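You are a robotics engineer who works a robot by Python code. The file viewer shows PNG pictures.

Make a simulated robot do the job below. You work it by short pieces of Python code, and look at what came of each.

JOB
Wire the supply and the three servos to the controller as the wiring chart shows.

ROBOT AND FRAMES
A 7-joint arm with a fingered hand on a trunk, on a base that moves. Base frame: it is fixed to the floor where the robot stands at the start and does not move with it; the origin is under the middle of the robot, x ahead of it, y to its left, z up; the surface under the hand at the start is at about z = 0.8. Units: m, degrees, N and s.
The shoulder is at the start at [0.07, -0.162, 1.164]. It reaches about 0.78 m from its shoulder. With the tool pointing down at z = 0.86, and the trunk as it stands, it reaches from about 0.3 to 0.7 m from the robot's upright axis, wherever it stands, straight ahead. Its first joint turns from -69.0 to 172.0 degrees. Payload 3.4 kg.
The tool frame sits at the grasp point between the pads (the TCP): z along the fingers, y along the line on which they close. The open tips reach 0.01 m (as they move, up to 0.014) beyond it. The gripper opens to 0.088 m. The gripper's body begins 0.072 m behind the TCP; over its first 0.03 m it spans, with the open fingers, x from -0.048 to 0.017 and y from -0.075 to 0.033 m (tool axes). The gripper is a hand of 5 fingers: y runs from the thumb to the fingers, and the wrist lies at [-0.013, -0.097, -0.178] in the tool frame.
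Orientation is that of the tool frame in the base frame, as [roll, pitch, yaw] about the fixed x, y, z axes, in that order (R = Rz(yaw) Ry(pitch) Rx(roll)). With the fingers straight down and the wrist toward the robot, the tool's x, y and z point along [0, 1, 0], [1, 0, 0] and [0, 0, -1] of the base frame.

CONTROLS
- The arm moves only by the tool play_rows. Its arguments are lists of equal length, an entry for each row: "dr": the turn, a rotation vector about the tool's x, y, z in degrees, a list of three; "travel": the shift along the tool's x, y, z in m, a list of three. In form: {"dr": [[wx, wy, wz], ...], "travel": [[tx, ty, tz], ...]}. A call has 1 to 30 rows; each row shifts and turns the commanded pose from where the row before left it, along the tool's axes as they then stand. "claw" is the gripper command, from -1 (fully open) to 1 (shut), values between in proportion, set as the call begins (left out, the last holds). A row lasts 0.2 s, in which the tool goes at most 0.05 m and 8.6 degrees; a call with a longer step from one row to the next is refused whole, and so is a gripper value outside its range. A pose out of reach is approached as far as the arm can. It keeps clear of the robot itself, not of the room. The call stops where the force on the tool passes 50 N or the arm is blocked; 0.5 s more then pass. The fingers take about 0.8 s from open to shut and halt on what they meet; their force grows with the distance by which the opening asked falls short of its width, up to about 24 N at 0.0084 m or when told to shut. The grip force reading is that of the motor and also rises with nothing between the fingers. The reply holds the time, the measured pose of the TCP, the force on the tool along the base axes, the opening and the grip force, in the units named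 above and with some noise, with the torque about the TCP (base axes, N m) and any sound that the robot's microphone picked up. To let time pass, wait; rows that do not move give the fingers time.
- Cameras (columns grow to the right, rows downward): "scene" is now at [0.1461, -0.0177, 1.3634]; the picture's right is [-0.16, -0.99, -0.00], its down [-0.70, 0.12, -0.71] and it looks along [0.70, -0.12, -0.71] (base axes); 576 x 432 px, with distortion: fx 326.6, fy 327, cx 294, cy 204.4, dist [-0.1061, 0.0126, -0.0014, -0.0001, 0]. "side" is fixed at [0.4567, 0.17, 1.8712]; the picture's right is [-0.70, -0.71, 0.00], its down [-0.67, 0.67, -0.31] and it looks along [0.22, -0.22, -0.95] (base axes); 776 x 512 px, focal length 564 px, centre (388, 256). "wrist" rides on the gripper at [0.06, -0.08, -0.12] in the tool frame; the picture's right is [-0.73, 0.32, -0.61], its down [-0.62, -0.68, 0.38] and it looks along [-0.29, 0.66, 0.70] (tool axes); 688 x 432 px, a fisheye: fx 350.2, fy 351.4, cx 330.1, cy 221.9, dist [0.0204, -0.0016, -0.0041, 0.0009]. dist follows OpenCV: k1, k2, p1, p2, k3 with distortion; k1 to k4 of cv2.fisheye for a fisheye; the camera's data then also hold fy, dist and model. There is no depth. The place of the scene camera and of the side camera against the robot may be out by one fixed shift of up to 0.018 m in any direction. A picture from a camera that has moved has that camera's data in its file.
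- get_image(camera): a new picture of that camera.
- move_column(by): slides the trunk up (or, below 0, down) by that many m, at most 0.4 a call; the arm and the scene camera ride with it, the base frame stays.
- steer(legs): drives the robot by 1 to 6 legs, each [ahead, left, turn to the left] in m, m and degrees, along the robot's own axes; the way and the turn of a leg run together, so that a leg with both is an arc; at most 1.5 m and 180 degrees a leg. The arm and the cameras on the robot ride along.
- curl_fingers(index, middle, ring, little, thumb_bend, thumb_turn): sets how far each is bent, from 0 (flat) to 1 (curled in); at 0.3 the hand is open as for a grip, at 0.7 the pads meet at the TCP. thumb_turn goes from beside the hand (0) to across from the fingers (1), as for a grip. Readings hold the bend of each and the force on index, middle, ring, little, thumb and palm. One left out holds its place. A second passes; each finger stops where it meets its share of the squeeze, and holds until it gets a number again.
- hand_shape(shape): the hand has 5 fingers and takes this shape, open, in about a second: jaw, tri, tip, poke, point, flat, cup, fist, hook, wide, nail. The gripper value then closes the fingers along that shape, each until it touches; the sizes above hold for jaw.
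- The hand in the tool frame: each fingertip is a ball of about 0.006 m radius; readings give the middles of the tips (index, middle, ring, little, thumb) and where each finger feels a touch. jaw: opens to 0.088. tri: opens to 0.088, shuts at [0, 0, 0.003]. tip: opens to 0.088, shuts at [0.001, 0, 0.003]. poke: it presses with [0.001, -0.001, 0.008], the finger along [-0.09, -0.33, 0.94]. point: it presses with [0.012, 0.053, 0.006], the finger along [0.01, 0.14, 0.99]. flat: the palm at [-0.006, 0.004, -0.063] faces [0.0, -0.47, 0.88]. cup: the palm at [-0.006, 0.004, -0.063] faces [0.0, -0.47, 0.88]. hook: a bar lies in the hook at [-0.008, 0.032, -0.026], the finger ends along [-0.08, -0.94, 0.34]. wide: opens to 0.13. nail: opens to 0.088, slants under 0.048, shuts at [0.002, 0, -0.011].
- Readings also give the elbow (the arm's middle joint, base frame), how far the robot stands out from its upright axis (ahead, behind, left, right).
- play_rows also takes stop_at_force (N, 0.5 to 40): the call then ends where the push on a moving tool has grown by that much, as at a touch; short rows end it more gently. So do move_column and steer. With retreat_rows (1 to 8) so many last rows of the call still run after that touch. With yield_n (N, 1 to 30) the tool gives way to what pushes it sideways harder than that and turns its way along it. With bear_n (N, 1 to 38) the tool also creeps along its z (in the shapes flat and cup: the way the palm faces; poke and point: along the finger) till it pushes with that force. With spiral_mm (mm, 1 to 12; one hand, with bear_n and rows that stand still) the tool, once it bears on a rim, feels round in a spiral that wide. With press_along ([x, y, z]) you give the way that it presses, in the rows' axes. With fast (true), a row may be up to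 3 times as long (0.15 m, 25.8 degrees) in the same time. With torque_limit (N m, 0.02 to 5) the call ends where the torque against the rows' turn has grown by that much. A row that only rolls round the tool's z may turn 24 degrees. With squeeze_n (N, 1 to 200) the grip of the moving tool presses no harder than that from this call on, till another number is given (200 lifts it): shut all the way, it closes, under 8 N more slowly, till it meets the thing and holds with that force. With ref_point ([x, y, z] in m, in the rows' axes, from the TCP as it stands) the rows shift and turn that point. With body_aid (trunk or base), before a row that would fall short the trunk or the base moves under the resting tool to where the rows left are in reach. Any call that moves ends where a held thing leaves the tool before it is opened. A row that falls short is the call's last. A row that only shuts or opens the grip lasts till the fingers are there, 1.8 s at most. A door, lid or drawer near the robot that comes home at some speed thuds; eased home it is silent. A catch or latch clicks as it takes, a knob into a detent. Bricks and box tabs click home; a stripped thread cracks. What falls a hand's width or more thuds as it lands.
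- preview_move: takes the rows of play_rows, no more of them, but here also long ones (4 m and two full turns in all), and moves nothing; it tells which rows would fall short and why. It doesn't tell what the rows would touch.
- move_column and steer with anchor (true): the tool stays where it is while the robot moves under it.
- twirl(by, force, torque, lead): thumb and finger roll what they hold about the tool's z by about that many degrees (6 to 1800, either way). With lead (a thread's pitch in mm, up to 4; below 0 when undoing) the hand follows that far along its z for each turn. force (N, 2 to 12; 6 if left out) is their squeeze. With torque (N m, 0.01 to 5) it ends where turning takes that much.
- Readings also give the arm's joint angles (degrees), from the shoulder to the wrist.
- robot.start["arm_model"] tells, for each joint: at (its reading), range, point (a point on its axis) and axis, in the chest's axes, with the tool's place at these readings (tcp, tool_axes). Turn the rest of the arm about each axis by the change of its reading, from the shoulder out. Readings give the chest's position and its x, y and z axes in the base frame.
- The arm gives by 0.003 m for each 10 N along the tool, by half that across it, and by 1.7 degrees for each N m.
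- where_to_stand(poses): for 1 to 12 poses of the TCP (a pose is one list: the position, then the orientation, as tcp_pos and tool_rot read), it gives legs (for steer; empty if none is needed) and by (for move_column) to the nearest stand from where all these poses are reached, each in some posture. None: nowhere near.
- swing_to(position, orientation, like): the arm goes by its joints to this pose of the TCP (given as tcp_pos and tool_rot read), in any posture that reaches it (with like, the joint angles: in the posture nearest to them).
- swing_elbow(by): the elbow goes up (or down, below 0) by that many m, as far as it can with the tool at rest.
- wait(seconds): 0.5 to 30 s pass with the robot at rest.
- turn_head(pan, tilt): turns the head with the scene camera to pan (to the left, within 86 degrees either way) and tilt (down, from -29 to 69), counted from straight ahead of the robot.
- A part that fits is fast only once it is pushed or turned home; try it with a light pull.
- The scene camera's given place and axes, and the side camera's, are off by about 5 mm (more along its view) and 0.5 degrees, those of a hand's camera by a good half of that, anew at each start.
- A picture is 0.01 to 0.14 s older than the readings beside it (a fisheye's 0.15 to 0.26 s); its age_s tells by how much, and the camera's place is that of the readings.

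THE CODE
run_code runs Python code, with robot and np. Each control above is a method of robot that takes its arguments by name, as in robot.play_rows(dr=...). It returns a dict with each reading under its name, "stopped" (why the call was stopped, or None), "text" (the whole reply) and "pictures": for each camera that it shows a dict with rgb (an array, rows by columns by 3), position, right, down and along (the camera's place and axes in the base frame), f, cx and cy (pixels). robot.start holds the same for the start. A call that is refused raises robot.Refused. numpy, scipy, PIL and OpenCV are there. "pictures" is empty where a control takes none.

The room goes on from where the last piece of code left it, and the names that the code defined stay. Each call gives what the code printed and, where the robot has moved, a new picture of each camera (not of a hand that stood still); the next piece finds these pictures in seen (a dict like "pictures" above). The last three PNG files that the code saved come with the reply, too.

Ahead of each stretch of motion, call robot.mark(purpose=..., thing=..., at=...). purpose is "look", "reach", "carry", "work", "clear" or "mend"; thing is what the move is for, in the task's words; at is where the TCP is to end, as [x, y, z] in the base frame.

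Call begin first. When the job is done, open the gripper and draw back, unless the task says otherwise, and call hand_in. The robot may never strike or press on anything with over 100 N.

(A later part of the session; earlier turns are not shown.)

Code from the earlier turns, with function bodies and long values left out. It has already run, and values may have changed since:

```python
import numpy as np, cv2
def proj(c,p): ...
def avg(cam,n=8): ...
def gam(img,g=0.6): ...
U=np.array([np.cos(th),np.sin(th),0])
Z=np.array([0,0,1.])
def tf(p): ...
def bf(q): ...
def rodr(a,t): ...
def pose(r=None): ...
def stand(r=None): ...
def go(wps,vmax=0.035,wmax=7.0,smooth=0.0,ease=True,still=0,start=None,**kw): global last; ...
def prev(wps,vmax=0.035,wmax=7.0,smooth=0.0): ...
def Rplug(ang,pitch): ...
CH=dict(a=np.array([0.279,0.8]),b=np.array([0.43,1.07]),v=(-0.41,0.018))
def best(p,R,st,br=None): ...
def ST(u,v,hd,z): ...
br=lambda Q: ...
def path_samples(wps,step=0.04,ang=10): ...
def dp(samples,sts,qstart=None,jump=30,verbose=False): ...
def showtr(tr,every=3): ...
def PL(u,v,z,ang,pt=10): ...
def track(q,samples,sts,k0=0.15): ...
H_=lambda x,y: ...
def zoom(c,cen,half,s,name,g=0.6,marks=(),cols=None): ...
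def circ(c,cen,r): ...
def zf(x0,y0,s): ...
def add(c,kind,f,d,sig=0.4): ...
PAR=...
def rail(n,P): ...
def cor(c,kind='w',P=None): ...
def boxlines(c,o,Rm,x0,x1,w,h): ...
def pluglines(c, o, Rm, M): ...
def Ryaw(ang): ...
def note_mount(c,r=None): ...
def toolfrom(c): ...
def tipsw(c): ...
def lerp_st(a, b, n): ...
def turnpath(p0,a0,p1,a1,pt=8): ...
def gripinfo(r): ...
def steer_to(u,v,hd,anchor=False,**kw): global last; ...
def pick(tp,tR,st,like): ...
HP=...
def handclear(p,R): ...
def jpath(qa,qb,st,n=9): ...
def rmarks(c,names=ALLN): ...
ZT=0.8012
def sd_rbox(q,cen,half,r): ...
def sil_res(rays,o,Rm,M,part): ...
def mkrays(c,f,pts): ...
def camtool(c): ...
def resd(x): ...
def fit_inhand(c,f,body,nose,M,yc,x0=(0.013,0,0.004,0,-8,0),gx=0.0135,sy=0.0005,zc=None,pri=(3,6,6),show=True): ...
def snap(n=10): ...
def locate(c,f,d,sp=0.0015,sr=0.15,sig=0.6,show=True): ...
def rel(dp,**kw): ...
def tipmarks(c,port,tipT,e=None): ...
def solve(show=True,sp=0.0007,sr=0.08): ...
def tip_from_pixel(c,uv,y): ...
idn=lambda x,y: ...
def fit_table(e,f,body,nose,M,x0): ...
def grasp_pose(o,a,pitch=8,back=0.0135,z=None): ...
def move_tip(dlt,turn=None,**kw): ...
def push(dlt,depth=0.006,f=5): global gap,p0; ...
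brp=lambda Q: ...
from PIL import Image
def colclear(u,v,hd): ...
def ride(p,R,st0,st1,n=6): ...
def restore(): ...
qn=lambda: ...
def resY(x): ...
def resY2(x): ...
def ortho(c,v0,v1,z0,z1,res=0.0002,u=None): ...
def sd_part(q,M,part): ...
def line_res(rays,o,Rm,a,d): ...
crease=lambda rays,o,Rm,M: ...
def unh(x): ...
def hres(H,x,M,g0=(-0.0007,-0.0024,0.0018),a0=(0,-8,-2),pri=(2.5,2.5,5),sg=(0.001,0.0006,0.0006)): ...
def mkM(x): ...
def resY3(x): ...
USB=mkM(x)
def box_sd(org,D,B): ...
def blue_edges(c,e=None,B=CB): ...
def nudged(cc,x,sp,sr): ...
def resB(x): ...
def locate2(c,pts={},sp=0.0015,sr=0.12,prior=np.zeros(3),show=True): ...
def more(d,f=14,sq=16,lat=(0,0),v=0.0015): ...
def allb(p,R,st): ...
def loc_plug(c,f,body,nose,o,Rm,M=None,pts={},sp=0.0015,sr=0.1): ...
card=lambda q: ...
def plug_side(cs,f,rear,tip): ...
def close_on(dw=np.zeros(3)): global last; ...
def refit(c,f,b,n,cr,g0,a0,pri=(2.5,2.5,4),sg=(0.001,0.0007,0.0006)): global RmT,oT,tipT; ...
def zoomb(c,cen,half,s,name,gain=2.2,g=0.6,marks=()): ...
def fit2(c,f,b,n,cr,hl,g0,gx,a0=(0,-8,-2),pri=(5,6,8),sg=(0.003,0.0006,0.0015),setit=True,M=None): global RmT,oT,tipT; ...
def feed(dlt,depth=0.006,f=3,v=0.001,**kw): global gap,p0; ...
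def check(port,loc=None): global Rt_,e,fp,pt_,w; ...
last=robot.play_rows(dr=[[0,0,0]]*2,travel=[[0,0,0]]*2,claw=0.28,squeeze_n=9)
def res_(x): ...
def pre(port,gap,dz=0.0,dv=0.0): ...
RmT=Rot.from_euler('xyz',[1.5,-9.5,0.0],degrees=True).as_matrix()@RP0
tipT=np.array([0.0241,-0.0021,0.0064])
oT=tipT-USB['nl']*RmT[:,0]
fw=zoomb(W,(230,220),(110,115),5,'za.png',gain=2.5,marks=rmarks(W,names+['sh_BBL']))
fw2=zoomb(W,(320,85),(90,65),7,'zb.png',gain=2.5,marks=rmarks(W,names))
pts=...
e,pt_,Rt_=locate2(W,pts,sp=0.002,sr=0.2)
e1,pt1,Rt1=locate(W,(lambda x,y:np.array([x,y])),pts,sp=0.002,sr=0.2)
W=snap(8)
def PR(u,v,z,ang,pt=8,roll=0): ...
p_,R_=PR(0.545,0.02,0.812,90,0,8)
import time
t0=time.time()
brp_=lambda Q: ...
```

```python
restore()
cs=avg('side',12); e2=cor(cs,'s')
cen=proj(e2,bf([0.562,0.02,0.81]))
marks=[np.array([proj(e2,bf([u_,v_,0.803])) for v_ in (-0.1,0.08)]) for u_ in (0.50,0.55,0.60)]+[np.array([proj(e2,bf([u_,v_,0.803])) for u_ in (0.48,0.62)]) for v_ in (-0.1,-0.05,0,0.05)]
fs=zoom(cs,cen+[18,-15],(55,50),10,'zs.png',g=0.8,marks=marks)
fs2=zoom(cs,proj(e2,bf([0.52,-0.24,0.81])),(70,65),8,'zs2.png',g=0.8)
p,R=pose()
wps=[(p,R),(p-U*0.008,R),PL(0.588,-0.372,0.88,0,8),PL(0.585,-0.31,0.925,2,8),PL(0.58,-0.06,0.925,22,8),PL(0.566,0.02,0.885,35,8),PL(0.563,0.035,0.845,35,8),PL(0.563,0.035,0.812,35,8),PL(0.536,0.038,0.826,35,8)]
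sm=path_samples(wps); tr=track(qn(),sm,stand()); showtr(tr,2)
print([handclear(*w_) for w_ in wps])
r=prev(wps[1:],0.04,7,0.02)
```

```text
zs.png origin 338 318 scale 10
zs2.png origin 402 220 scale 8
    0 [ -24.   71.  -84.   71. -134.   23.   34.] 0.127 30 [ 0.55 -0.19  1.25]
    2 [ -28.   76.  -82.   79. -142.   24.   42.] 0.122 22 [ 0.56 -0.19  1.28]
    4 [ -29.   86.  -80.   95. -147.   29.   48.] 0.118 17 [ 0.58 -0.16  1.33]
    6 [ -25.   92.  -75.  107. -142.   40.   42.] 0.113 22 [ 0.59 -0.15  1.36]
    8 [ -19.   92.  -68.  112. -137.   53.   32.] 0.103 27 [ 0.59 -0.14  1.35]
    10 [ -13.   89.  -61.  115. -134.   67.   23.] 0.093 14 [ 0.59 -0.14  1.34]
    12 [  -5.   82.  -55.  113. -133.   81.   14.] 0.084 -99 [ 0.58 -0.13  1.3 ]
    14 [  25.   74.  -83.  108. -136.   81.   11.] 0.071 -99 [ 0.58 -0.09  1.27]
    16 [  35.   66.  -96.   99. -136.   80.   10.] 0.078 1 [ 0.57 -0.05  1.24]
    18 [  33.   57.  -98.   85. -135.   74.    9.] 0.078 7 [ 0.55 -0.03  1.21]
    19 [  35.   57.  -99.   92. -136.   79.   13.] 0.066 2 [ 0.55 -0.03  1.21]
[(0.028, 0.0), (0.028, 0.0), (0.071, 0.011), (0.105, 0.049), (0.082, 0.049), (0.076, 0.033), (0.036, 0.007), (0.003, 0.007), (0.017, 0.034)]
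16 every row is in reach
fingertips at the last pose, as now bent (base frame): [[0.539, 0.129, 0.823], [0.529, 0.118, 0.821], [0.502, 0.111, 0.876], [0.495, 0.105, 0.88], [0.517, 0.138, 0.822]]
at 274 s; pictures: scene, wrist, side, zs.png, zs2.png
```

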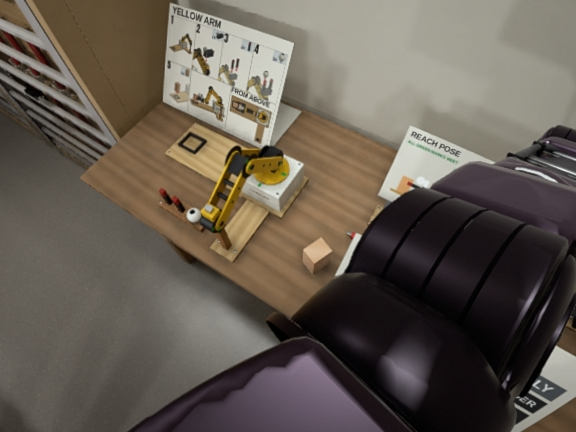

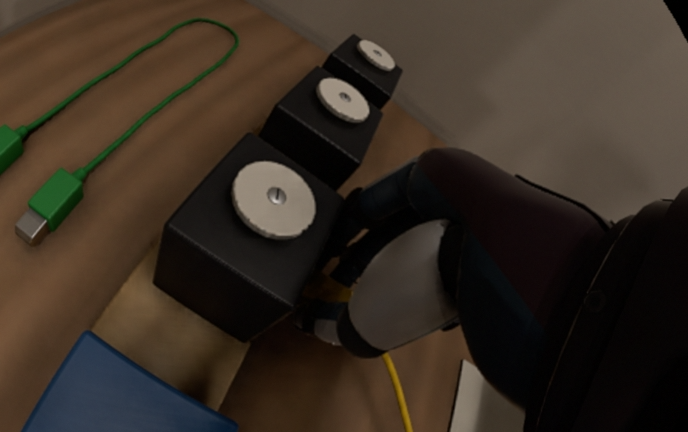

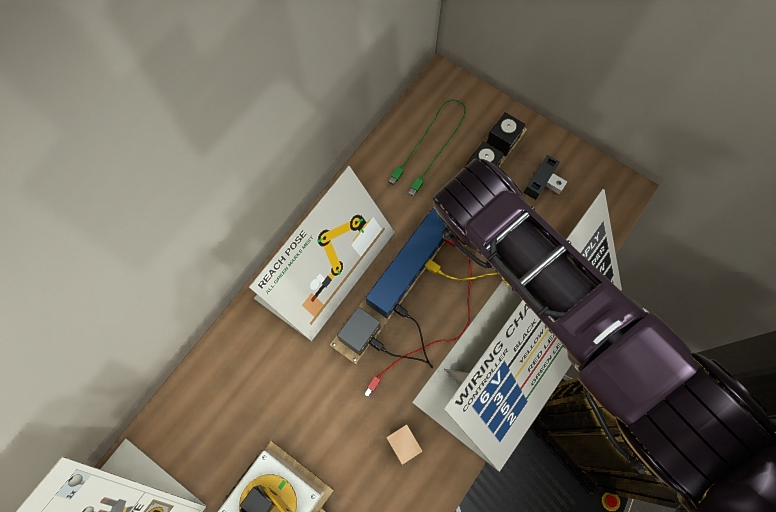

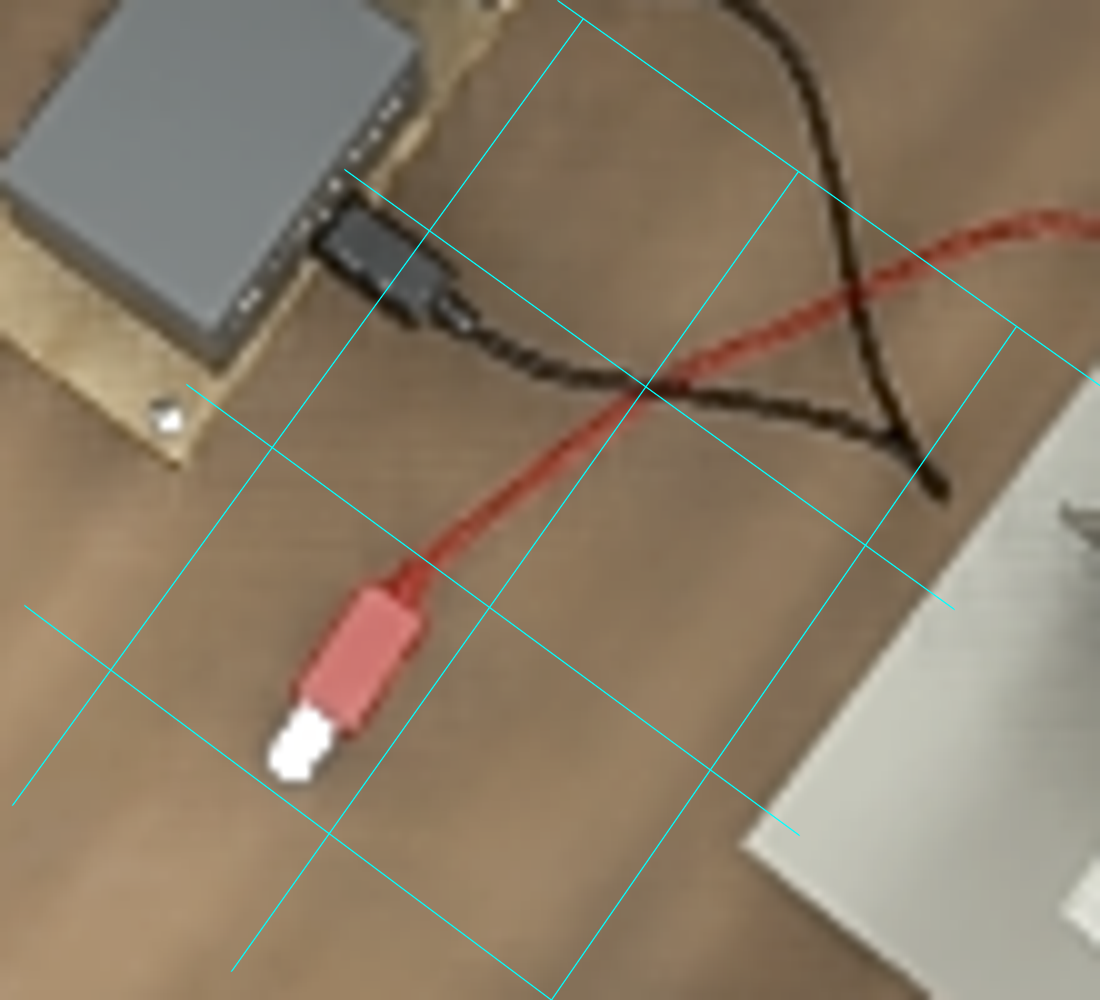

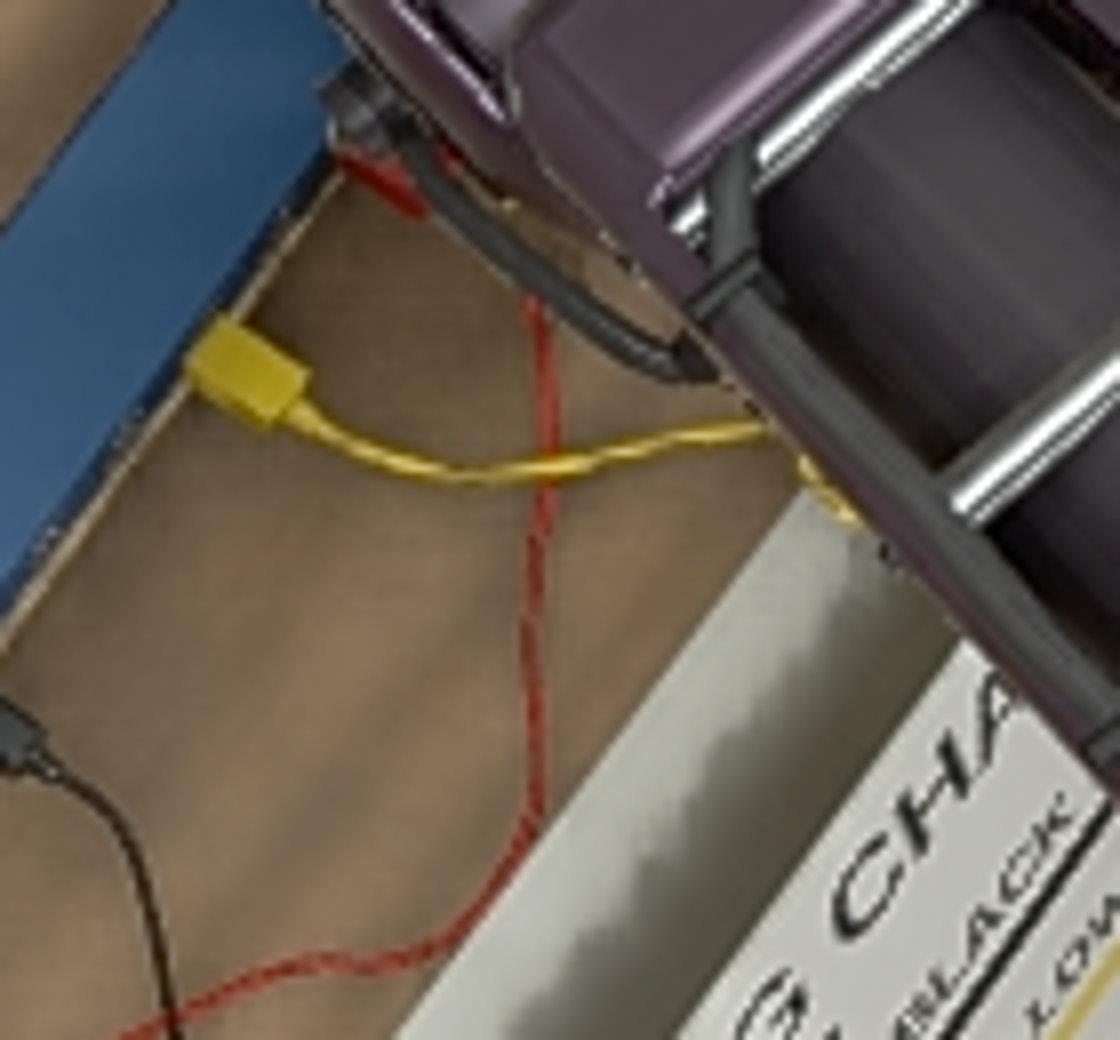

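```python
restore()
or1,ar1=plug_side(cs,fs,(398,603),(283,778))
for v0 in (-0.03,0.02,0.06):
    st0=stand(); st1=ST(0.1155,v0,86,st0[3]); print('stand',v0,'col',round(colclear(0.1155,v0,86),3))
    w1=[(p,R),(p-U*0.008,R),PL(0.588,-0.372,0.88,0,8),PL(0.585,-0.31,0.925,2,8),PL(0.585,-0.22,0.925,10,8)]
    s1=path_samples(w1); rd,sts,leg=ride(*w1[-1],st0,st1)
    w2=[rd[-1],PL(0.575,-0.03,0.91,26,6),PL(0.566,0.02,0.88,35,6),PL(0.563,0.035,0.845,35,6),PL(0.563,0.035,0.812,35,6),PL(0.536,0.038,0.826,35,6),PL(0.545,0.02,0.812,50,8),PL(0.555,0.0,0.88,45,8)]
    s2=path_samples(w2)
    tr=track(qn(),s1+rd+s2,[st0]*len(s1)+sts+[st1]*len(s2)); showtr(tr[len(s1)+len(rd):],1)
```

```text
front [0.5576 0.0407 0.8086] angle 91.7 len 0.0374
stand -0.03 col 0.057
    0 [ -21.   93.  -70.  111. -139.   50.   34.] 0.107 25 [ 0.59 -0.07  1.36]
    1 [ -17.   90.  -66.  113. -138.   58.   28.] 0.096 23 [ 0.59 -0.07  1.35]
    2 [ -14.   87.  -62.  114. -138.   66.   22.] 0.086 15 [ 0.59 -0.07  1.33]
    3 [ -10.   83.  -60.  114. -139.   73.   15.] 0.08 8 [ 0.58 -0.07  1.31]
    4 [  -7.   78.  -59.  111. -142.   78.   10.] 0.078 3 [ 0.58 -0.07  1.28]
    5 [  -3.   73.  -60.  109. -145.   81.    6.] 0.081 -99 [ 0.57 -0.06  1.26]
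    6 [  -1.   66.  -61.  100. -147.   81.    3.] 0.082 0 [ 0.56 -0.05  1.22]
    7 [   1.   61.  -62.   91. -148.   77.    1.] 0.079 4 [ 0.54 -0.05  1.2 ]
    8 [   4.   62.  -68.   98. -148.   81.    7.] 0.067 -99 [ 0.55 -0.04  1.21]
    9 [   4.   63.  -72.   98. -154.   79.    6.] 0.058 2 [ 0.55 -0.04  1.21]
    10 [   2.   63.  -76.   98. -162.   76.    6.] 0.051 2 [ 0.55 -0.05  1.21]
    11 [   2.   69.  -75.  106. -159.   78.    9.] 0.047 3 [ 0.56 -0.05  1.24]
    12 [   2.   76.  -75.  113. -156.   79.   12.] 0.042 2 [ 0.57 -0.06  1.27]
stand 0.02 col 0.057
    0 [ -21.   93.  -70.  111. -139.   50.   34.] 0.107 25 [ 0.59 -0.02  1.36]
    1 [ -18.   90.  -67.  113. -142.   58.   29.] 0.091 22 [ 0.59 -0.02  1.34]
    2 [ -16.   87.  -64.  114. -144.   65.   22.] 0.08 16 [ 0.59 -0.02  1.33]
    3 [ -13.   82.  -63.  113. -146.   70.   17.] 0.078 11 [ 0.58 -0.02  1.3 ]
    4 [ -10.   78.  -62.  111. -149.   74.   12.] 0.084 7 [ 0.57 -0.02  1.28]
    5 [  -8.   70.  -62.  102. -150.   75.    8.] 0.087 6 [ 0.56 -0.02  1.24]
    6 [  -6.   65.  -63.   94. -151.   72.    6.] 0.084 9 [ 0.55 -0.02  1.22]
    7 [  -6.   65.  -64.  101. -152.   78.   10.] 0.072 3 [ 0.55 -0.02  1.22]
    8 [  -7.   65.  -67.  100. -160.   75.   10.] 0.059 4 [ 0.55 -0.02  1.22]
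    9 [  -2.   66.  -79.   99. -164.   72.   13.] 0.053 -99 [ 0.55 -0.01  1.22]
    10 [  -2.   72.  -80.  107. -164.   73.   16.] 0.048 -99 [ 0.56 -0.02  1.25]
    11 [  -3.   78.  -80.  114. -162.   74.   19.] 0.042 2 [ 0.58 -0.02  1.28]
stand 0.06 col 0.057
    0 [ -21.   93.  -70.  111. -139.   50.   34.] 0.108 25 [0.59 0.02 1.36]
    1 [ -20.   90.  -69.  113. -145.   55.   32.] 0.093 19 [0.59 0.02 1.34]
    2 [ -20.   88.  -69.  114. -150.   59.   28.] 0.08 14 [0.59 0.01 1.33]
    3 [ -17.   84.  -67.  113. -151.   64.   23.] 0.078 13 [0.58 0.01 1.31]
    4 [ -15.   80.  -66.  111. -153.   69.   18.] 0.085 11 [0.58 0.01 1.29]
    5 [ -12.   73.  -65.  103. -153.   70.   13.] 0.093 11 [0.56 0.01 1.25]
    6 [ -11.   67.  -65.   95. -154.   68.   11.] 0.091 10 [0.55 0.01 1.23]
    7 [ -11.   67.  -66.  102. -155.   73.   15.] 0.078 8 [0.55 0.01 1.23]
    8 [ -12.   67.  -69.  100. -163.   71.   15.] 0.063 1 [0.55 0.01 1.23]
    9 [  -0.   67.  -89.   98. -164.   68.   21.] 0.057 -99 [0.55 0.03 1.22]
    10 [   4.   73.  -96.  106. -164.   69.   25.] 0.051 -99 [0.57 0.03 1.26]
    11 [   6.   80.  -98.  113. -164.   69.   28.] 0.042 -99 [0.58 0.02 1.29]
at 274 s; pictures: none, as the robot has not moved
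```

```python
restore()
for v0 in (-0.098,-0.03,0.03):
    st0=stand(); st1=ST(0.1155,v0,86,st0[3]); print('stand',v0)
    w1=[(p,R),(p-U*0.008,R),PL(0.588,-0.372,0.88,0,8),PL(0.585,-0.31,0.925,2,8),PL(0.585,-0.22,0.92,4,8)]
    s1=path_samples(w1); rd,sts,leg=ride(*w1[-1],st0,st1)
    w2=[rd[-1],PL(0.585,-0.03,0.90,8,6),PL(0.585,0.015,0.86,10,6),PL(0.583,0.025,0.812,10,6),PL(0.553,0.028,0.826,10,6),PL(0.51,0.045,0.83,10,6),PL(0.51,0.045,0.812,10,6),PL(0.565,0.035,0.812,20,6),PL(0.557,0.007,0.835,35,8),PL(0.557,0.007,0.812,35,8),PL(0.56,-0.01,0.88,25,8)]
    s2=path_samples(w2,0.06,15)
    tr=track(qn(),s1+rd+s2,[st0]*len(s1)+sts+[st1]*len(s2)); showtr(tr[len(s1)+len(rd):],1)
```

```text
stand -0.098
    0 [ -20.   92.  -69.  109. -132.   48.   33.] 0.116 32 [ 0.59 -0.14  1.35]
    1 [ -15.   90.  -64.  109. -127.   57.   26.] 0.114 24 [ 0.59 -0.14  1.34]
    2 [ -10.   86.  -59.  108. -123.   66.   21.] 0.113 15 [ 0.59 -0.13  1.32]
    3 [  -5.   80.  -55.  105. -122.   76.   16.] 0.112 5 [ 0.58 -0.13  1.3 ]
    4 [  10.   75.  -63.  100. -120.   81.   13.] 0.119 -99 [ 0.58 -0.11  1.27]
    5 [  19.   71.  -71.   94. -120.   81.   12.] 0.122 -99 [ 0.57 -0.09  1.25]
    6 [  24.   65.  -76.   87. -120.   81.   10.] 0.124 -99 [ 0.57 -0.06  1.23]
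    7 [  24.   57.  -78.   73. -121.   77.    6.] 0.113 4 [ 0.54 -0.04  1.2 ]
    8 [  25.   58.  -79.   82. -122.   80.   13.] 0.099 1 [ 0.55 -0.05  1.2 ]
    9 [  33.   55.  -90.   87. -119.   81.   22.] 0.087 -99 [ 0.54 -0.02  1.2 ]
    10 [  33.   52.  -91.   82. -118.   79.   21.] 0.084 2 [ 0.54 -0.01  1.19]
    11 [  34.   56.  -95.   79. -123.   74.   10.] 0.1 7 [ 0.55 -0.02  1.21]
    12 [  34.   60.  -98.   88. -130.   74.   12.] 0.086 7 [ 0.56 -0.03  1.22]
    13 [  34.   63. -101.   95. -138.   75.   14.] 0.067 6 [ 0.56 -0.04  1.23]
    14 [  32.   59. -102.   89. -138.   72.   14.] 0.07 9 [ 0.55 -0.04  1.21]
    15 [  35.   65. -101.   97. -134.   75.   17.] 0.071 6 [ 0.57 -0.05  1.24]
    16 [  37.   71. -100.  105. -131.   78.   19.] 0.072 3 [ 0.58 -0.06  1.27]
stand -0.03
    0 [ -20.   92.  -69.  109. -132.   48.   33.] 0.116 32 [ 0.59 -0.07  1.35]
    1 [ -14.   88.  -62.  108. -126.   60.   24.] 0.113 21 [ 0.59 -0.07  1.33]
    2 [  -8.   82.  -57.  105. -123.   71.   17.] 0.119 10 [ 0.58 -0.07  1.3 ]
    3 [  -4.   76.  -56.  100. -125.   75.   14.] 0.124 6 [ 0.58 -0.06  1.27]
    4 [  -0.   70.  -56.   94. -127.   78.   10.] 0.125 3 [ 0.57 -0.05  1.24]
    5 [   3.   61.  -58.   81. -130.   76.    6.] 0.114 5 [ 0.54 -0.04  1.2 ]
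    6 [   2.   62.  -59.   90. -131.   80.   13.] 0.1 1 [ 0.55 -0.04  1.21]
    7 [  14.   61.  -74.   95. -128.   81.   23.] 0.09 -99 [ 0.55 -0.01  1.2 ]
    8 [  14.   58.  -75.   91. -128.   79.   22.] 0.088 2 [ 0.54 -0.01  1.19]
    9 [  15.   62.  -78.   87. -132.   73.   11.] 0.104 8 [ 0.55 -0.01  1.21]
    10 [  14.   66.  -82.   94. -139.   73.   13.] 0.088 8 [ 0.56 -0.02  1.22]
    11 [  12.   68.  -85.  100. -147.   74.   16.] 0.068 7 [ 0.56 -0.03  1.23]
    12 [  12.   65.  -86.   94. -148.   72.   15.] 0.071 9 [ 0.56 -0.03  1.22]
    13 [  13.   71.  -85.  102. -144.   74.   18.] 0.071 7 [ 0.57 -0.04  1.25]
    14 [  13.   77.  -84.  109. -139.   75.   21.] 0.072 6 [ 0.58 -0.04  1.28]
stand 0.03
    0 [ -20.   92.  -69.  109. -132.   48.   33.] 0.116 32 [ 0.59 -0.01  1.35]
    1 [ -17.   89.  -66.  108. -129.   54.   27.] 0.114 27 [ 0.59 -0.01  1.34]
    2 [ -14.   86.  -63.  106. -127.   59.   22.] 0.119 22 [ 0.59 -0.01  1.32]
    3 [ -11.   81.  -61.  102. -127.   64.   19.] 0.127 17 [ 0.58 -0.01  1.3 ]
    4 [  -8.   76.  -60.   97. -128.   68.   15.] 0.132 13 [ 0.57 -0.01  1.27]
    5 [  -5.   66.  -60.   85. -130.   68.   10.] 0.124 13 [ 0.55 -0.    1.22]
    6 [  -5.   67.  -61.   94. -132.   72.   17.] 0.11 9 [ 0.56 -0.    1.23]
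    7 [  -4.   64.  -62.  100. -135.   79.   24.] 0.094 2 [ 0.55 -0.    1.21]
    8 [  -3.   61.  -63.   95. -135.   77.   22.] 0.091 4 [0.54 0.   1.2 ]
    9 [  -2.   65.  -66.   90. -139.   70.   12.] 0.106 11 [0.55 0.   1.22]
    10 [  -5.   68.  -68.   97. -147.   70.   15.] 0.089 11 [ 0.56 -0.01  1.23]
    11 [  -7.   71.  -71.  102. -155.   70.   18.] 0.069 9 [ 0.56 -0.01  1.24]
    12 [  -6.   67.  -72.   96. -156.   68.   16.] 0.071 8 [ 0.55 -0.01  1.22]
    13 [  -7.   73.  -71.  104. -151.   69.   21.] 0.072 12 [ 0.57 -0.01  1.26]
    14 [  -8.   80.  -70.  111. -147.   69.   25.] 0.072 12 [ 0.58 -0.01  1.29]
at 274 s; pictures: none, as the robot has not moved
```

```python
restore()
p,R=pose()
robot.mark(purpose='clear',thing='yellow plug in the SHOULDER servo',at=[float(x) for x in bf([0.586,-0.372,0.89])])
go([(p-U*0.006,R),(p-U*0.009,R)],vmax=0.003,ease=False,claw=0.3,squeeze_n=9); gripinfo(last)
go([(p-U*0.011+Z*0.02,R),PL(0.584,-0.372,0.885,0,8),PL(0.583,-0.31,0.922,2,8),PL(0.585,-0.22,0.92,4,7)],vmax=0.032,wmax=6,smooth=0.6)
W=snap(6); Image.fromarray(gam(W['rgb'],0.6)).resize((1376,864),Image.BICUBIC).save('w.png')
robot.mark(purpose='reach',thing='second plug of the red lead, lying on its side',at=[float(x) for x in bf([0.584,0.026,0.812])])
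steer_to(0.1155,0.03,86)
go([PR(0.586,-0.02,0.90,8,6,5),PR(0.584,0.018,0.868,10,6,8),PR(0.584,0.026,0.842,10,6,8)],vmax=0.028,wmax=6,smooth=0.6,claw=1,squeeze_n=6,still=2); gripinfo(last)
W=snap(12); e=cor(W)
cen=proj(e,bf([0.56,0.03,0.81])); print(cen)
Image.fromarray(gam(W['rgb'],0.6)).resize((1376,864),Image.BICUBIC).save('w2.png')
```

```text
t 275.3 stop None tcp(uvz) [ 0.5971 -0.377   0.8383] x [0.9863 0.0052 0.165 ] z [ 0.1651 -0.0218 -0.986 ]
  F(uvz) [ 0.2 -0.5 -0.5] T [ 0.02 -0.    0.02] w 0.0309 ff 0.1 [0.1, 0.0, 0.1, 0.0, 0.1, 0.0] q [-26.0, 71.4, -82.7, 73.1, -138.7, 24.7, 38.9] elb [ 0.5524 -0.1862  1.2578] chest [ 0.1185 -0.1014  1.3711]
  > joints allow a turn about the tool's z of: [10.0, -20.0]
275.3 idx [ 7.5 22.1  3. ] mid [-6.9 21.5  3.4] th [  0.3 -22.8   3.8] yaw 2.4 [0.1, 0.0, 0.1, 0.0, 0.1, 0.0] [0.56, 0.56, 0.98, 0.98, 0.56, 1.0]
t 277.4 stop None tcp(uvz) [ 0.5835 -0.2195  0.9178] x [0.9901 0.0692 0.1219] z [ 0.1218  0.005  -0.9925]
  F(uvz) [-0.2 -0.3 -0.3] T [-0.01  0.   -0.05] w 0.0307 ff 0.1 [0.0, 0.0, 0.0, 0.1, 0.1, 0.1] q [-20.9, 91.8, -68.3, 109.2, -131.3, 48.4, 32.3] elb [ 0.5892 -0.1368  1.3529] chest [ 0.118  -0.0998  1.3706]
  > joints allow a turn about the tool's z of: [280.0, -30.0]
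t 279.1 stop None tcp(uvz) [ 0.5835 -0.093   0.9182] x [0.9898 0.0709 0.1236] z [ 0.1235  0.0054 -0.9923]
  F(uvz) [0.5 0.3 0.1] T [ 0.    0.   -0.02] w 0.0307 ff 0.0 [0.0, 0.0, 0.0, 0.0, 0.0, 0.0] q [-21.0, 91.9, -68.4, 109.3, -131.5, 48.2, 32.5] elb [ 0.5878 -0.0132  1.3525] chest [0.1164 0.0264 1.3707]
  base [0.1167 0.0253] 85.9 stands out [0.261, 0.261, 0.261, 0.533]
t 281.3 stop None tcp(uvz) [0.5835 0.0258 0.8416] x [0.9825 0.1556 0.1028] z [ 0.0782  0.1568 -0.9845]
  F(uvz) [ 0.3  0.  -0.1] T [-0.03 -0.04  0.  ] w 0.0002 ff 6.0 [0.0, 0.1, 0.0, 0.1, 0.1, 0.0] q [-9.7, 75.4, -59.4, 96.3, -130.7, 58.4, 16.8] elb [ 0.5728 -0.0167  1.2649] chest [0.1181 0.0251 1.3697]
  > mean force: [0.04, -0.16, 0.08]
  > joints allow a turn about the tool's z of: [250.0, -30.0]
281.3 idx [7.4 4.5 3.2] mid [-7.5  2.1  3.5] th [-0.4 -3.9  1.3] yaw 9.2 [0.0, 0.1, 0.0, 0.1, 0.1, 0.0] [0.7, 0.71, 0.98, 1.0, 0.7, 1.0]
[316.1451 335.132 ]
at 282 s; pictures: scene, wrist, side, w.png, w2.png
```

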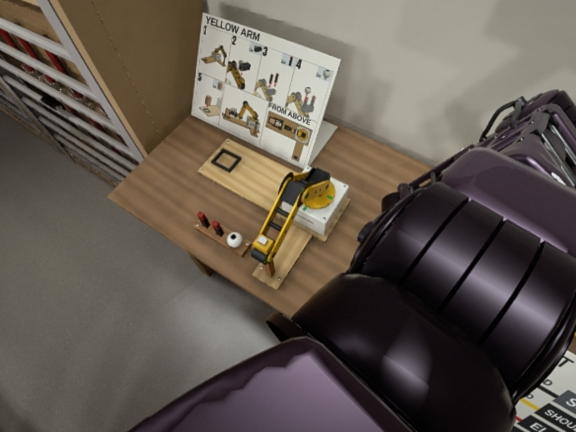

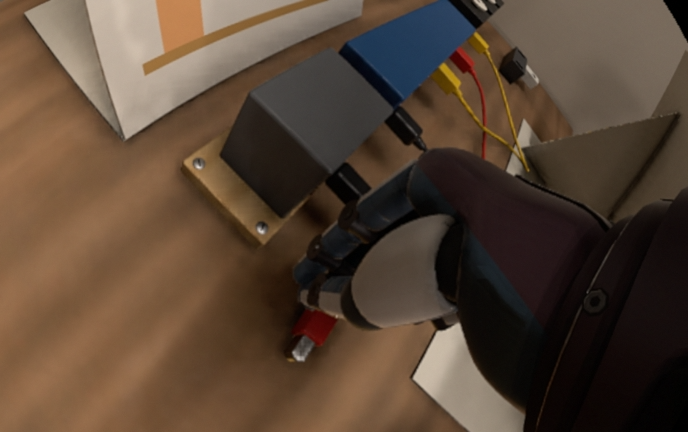

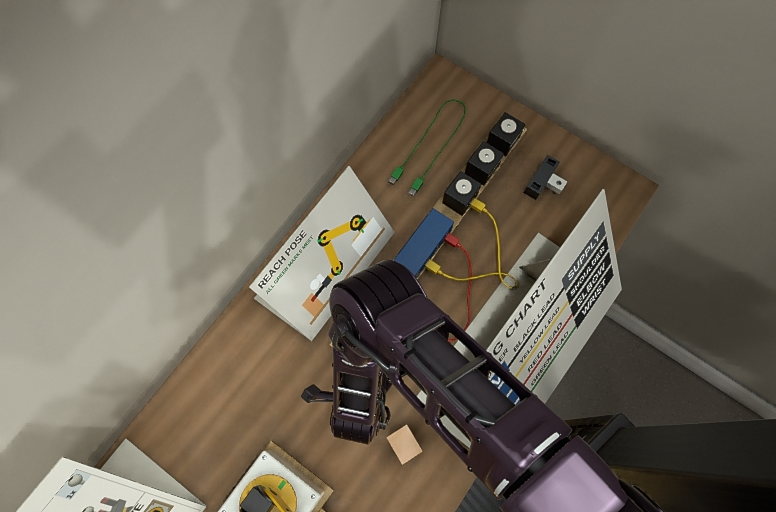

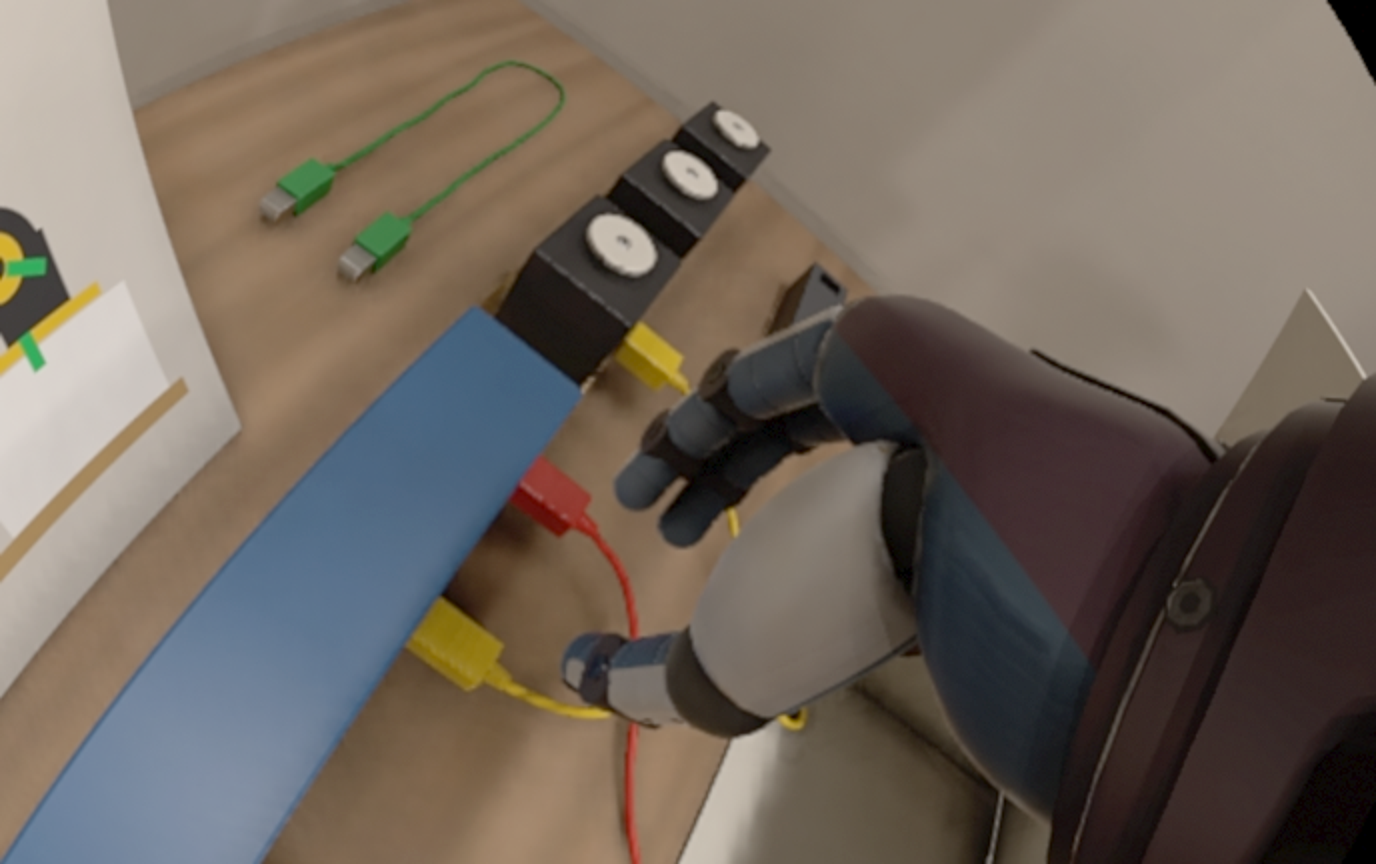

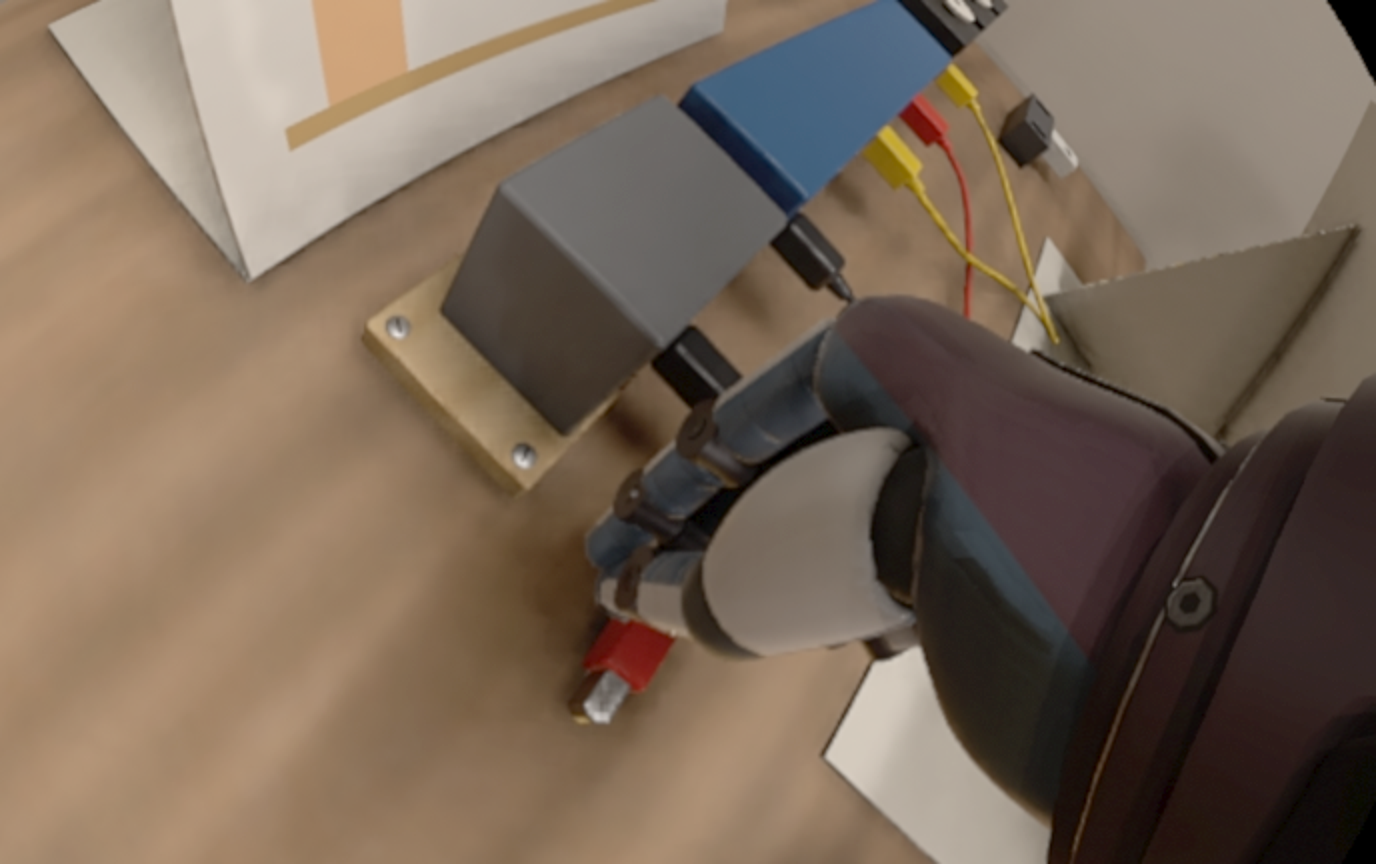

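```python
restore()
SIDE=dict(USB); SIDE['w'],SIDE['h'],SIDE['nw'],SIDE['nh']=USB['h'],USB['w'],USB['nh'],USB['nw']
o_=bf([0.5576,0.0407,ZT+SIDE['h']/2])
fy=zoomb(W,(312,330),(42,40),12,'za.png',gain=1.6,marks=pluglines(e,o_,Ryaw(92),SIDE))
fy=zoomb(W,(312,330),(42,40),12,'zb.png',gain=1.6)
```

```text
za.png origin 270 290 scale 12
zb.png origin 270 290 scale 12
at 282 s; pictures: za.png, zb.png
```

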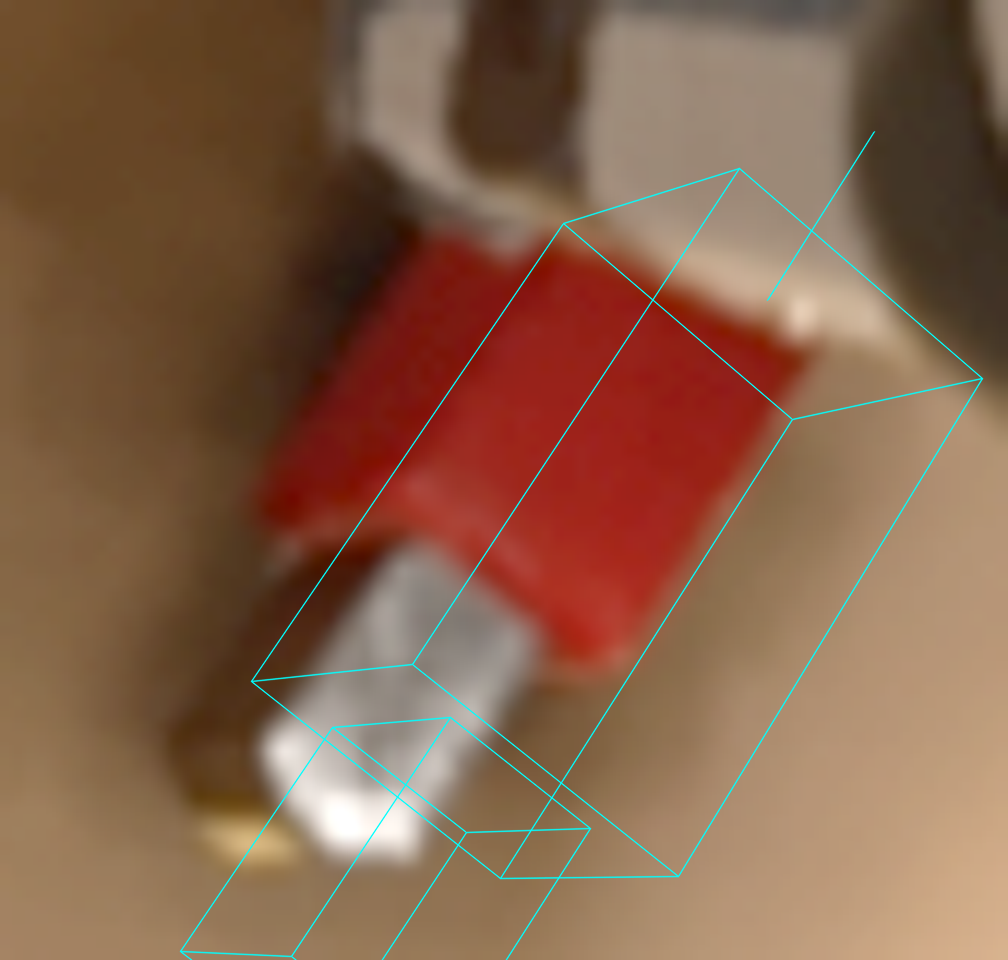

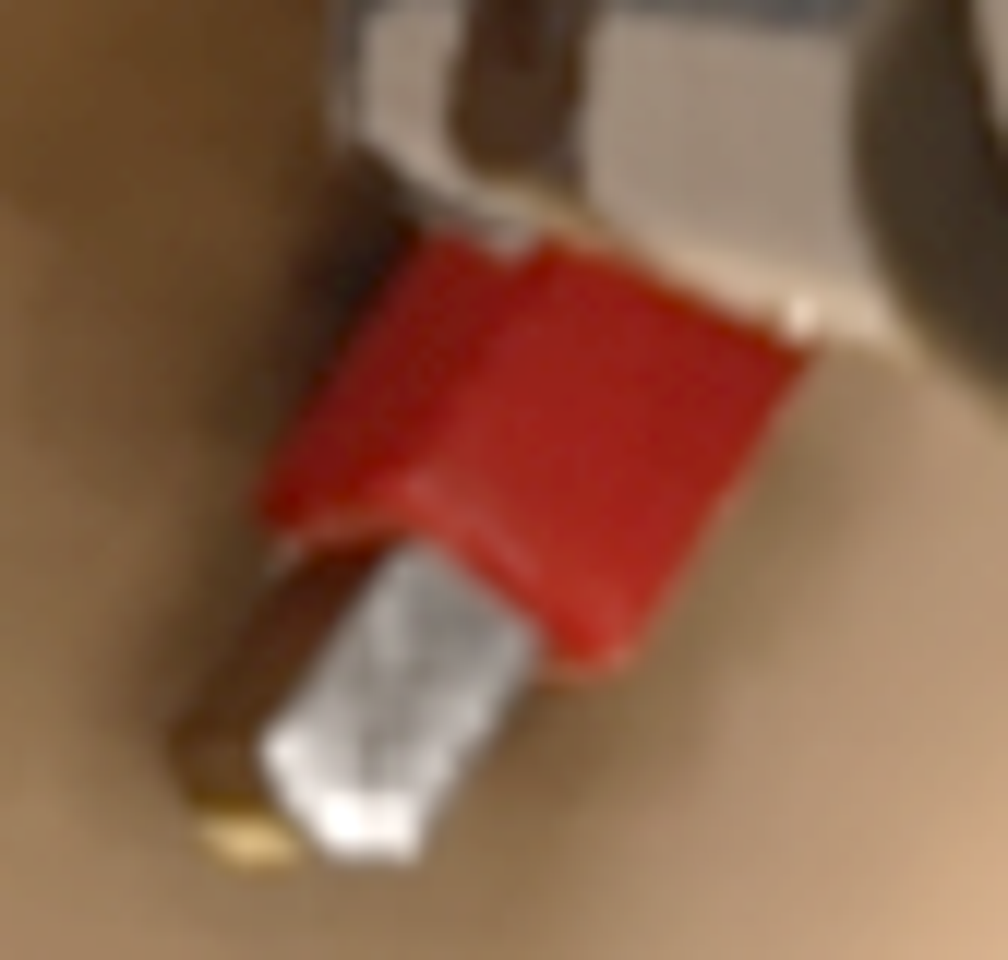

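```python
restore()
body=[(400,262),(330,375),(262,485),(262,520),(800,380),(720,520),(640,645),(590,680)]
nose=[(230,650),(172,745),(198,840),(330,860),(418,850),(500,715)]
or1,ar1=fit_table(e,fy,body,nose,SIDE,(0.563,0.034,92))
fy=zoomb(W,(312,330),(42,40),12,'za.png',gain=1.6,marks=pluglines(e,or1,Ryaw(ar1),SIDE))
nm=['sup_TFL','sup_TBL','sup_TFR','sup_TBR','sup_BFL','sup_BBL','ctl_TFL','ctl_TBL']
fw=zoomb(W,(310,135),(100,95),5,'zb.png',gain=1.8,marks=rmarks(W,nm))
print(tf(toolfrom(W)[0]),tf(pose()[0]))
```

```text
front centre, angle [563.61  36.09  92.58] rms 1.38
za.png origin 270 290 scale 12
zb.png origin 210 40 scale 5
[0.5832 0.0248 0.8414] [0.5835 0.0258 0.8416]
at 282 s; pictures: za.png, zb.png
```

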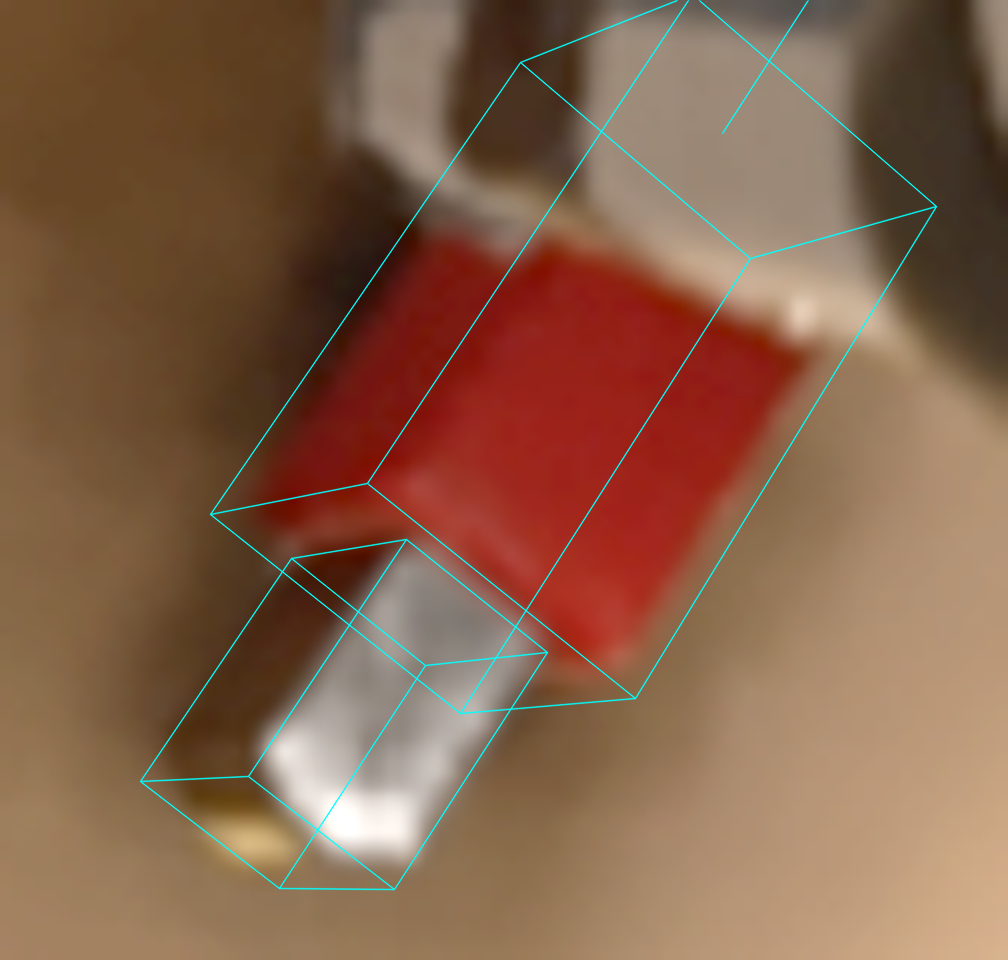

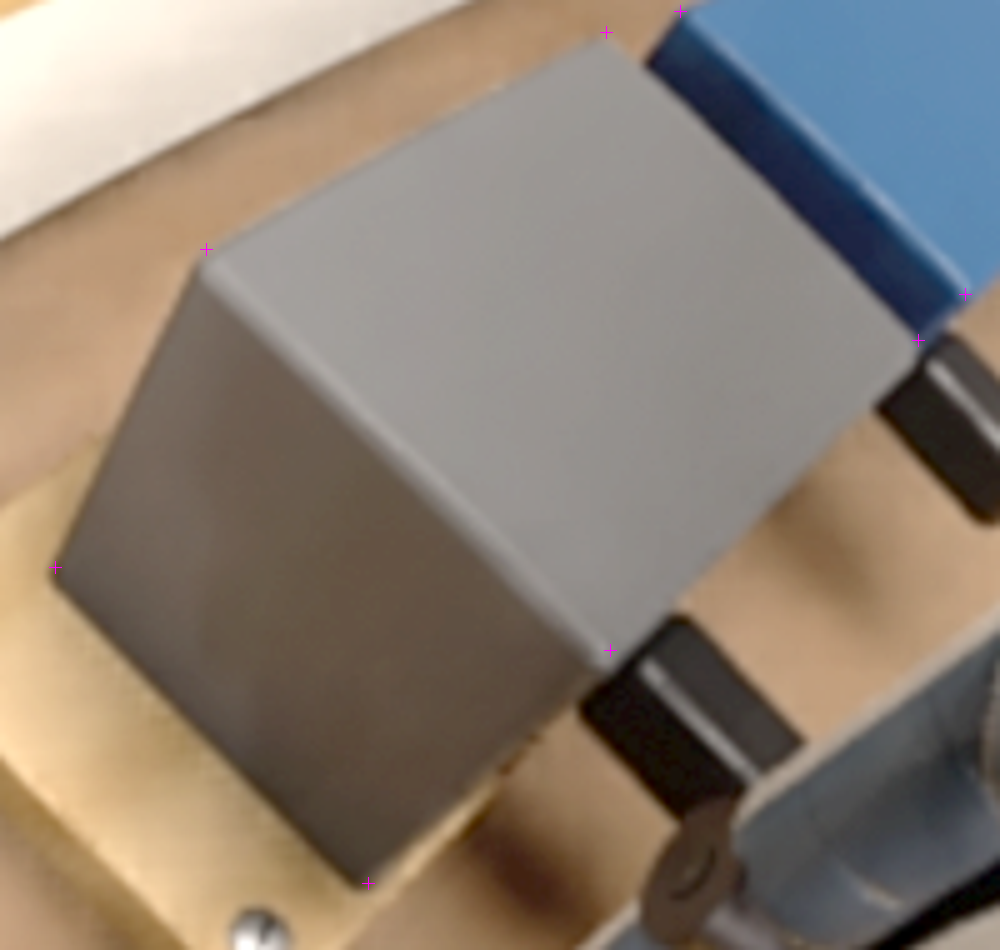

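```python
restore()
Rs=PR(0,0,0,10,6,8)[1]; MID=np.array([-0.0078,0.0035,0.003])
def ball(u,v,h,R=Rs,b=MID): return (bf([u,v,ZT+h])-R@b,R)
s0=ball(0.5812,0.0195,0.0082); print(tf(s0[0]),tf(pose()[0]))
go([ball(0.5822,0.0195,0.024),s0],vmax=0.008,ease=False,stop_at_force=2.5,still=1); print(tf(pose()[0]-s0[0])*1e3)
off=np.zeros(3)
robot.mark(purpose='work',thing='roll the red plug onto its flat side',at=[float(x) for x in ball(0.548,0.0195,0.025)[0]])
if not last['stopped']:
    go([ball(0.5785,0.0195,0.0085),ball(0.572,0.0195,0.0128),ball(0.566,0.0195,0.017),ball(0.560,0.0195,0.0205),ball(0.554,0.0195,0.0228),ball(0.548,0.0195,0.025)],vmax=0.004,ease=False,stop_at_force=3,still=2); gripinfo(last)
W=snap(12); e=cor(W)
fy=zoomb(W,(305,325),(52,50),10,'zb.png',gain=1.6)
```

```text
[0.588  0.0237 0.8136] [0.5835 0.0258 0.8416]
t 283.5 stop None tcp(uvz) [0.5889 0.023  0.8129] x [0.9825 0.1556 0.1028] z [ 0.0782  0.1568 -0.9845]
  F(uvz) [-0.5  0.1 -0.4] T [-0.01 -0.02 -0.02] w 0.0002 ff 6.3 [0.1, 0.0, 0.0, 0.1, 0.1, 0.0] q [-8.7, 70.4, -59.7, 88.4, -131.0, 56.7, 13.1] elb [ 0.5625 -0.0144  1.2463] chest [0.118  0.0251 1.3697]
  > joints allow a turn about the tool's z of: [270.0, -30.0]
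[ 0.8643 -0.6705 -0.749 ]
t 286.1 stop None tcp(uvz) [0.556  0.0242 0.8313] x [0.9805 0.1676 0.1028] z [ 0.0775  0.1509 -0.9855]
  F(uvz) [0.  0.8 1.3] T [ 0.02 -0.    0.02] w 0.0002 ff 6.0 [0.0, 0.1, 0.1, 0.1, 0.0, 0.0] q [-10.1, 72.2, -60.0, 98.5, -135.2, 61.6, 21.3] elb [ 0.5669 -0.0156  1.2518] chest [0.118  0.0251 1.3697]
  > mean force: [-0.12, 0.17, -0.3]
  > joints allow a turn about the tool's z of: [250.0, -30.0]
286.1 idx [7.9 4.7 3.4] mid [-7.5  2.1  3.5] th [ 0.9 -2.5  3. ] yaw 9.6 [0.0, 0.1, 0.1, 0.1, 0.0, 0.0] [0.7, 0.71, 1.0, 1.0, 0.7, 1.0]
zb.png origin 253 275 scale 10
at 287 s; pictures: scene, wrist, side, zb.png
```

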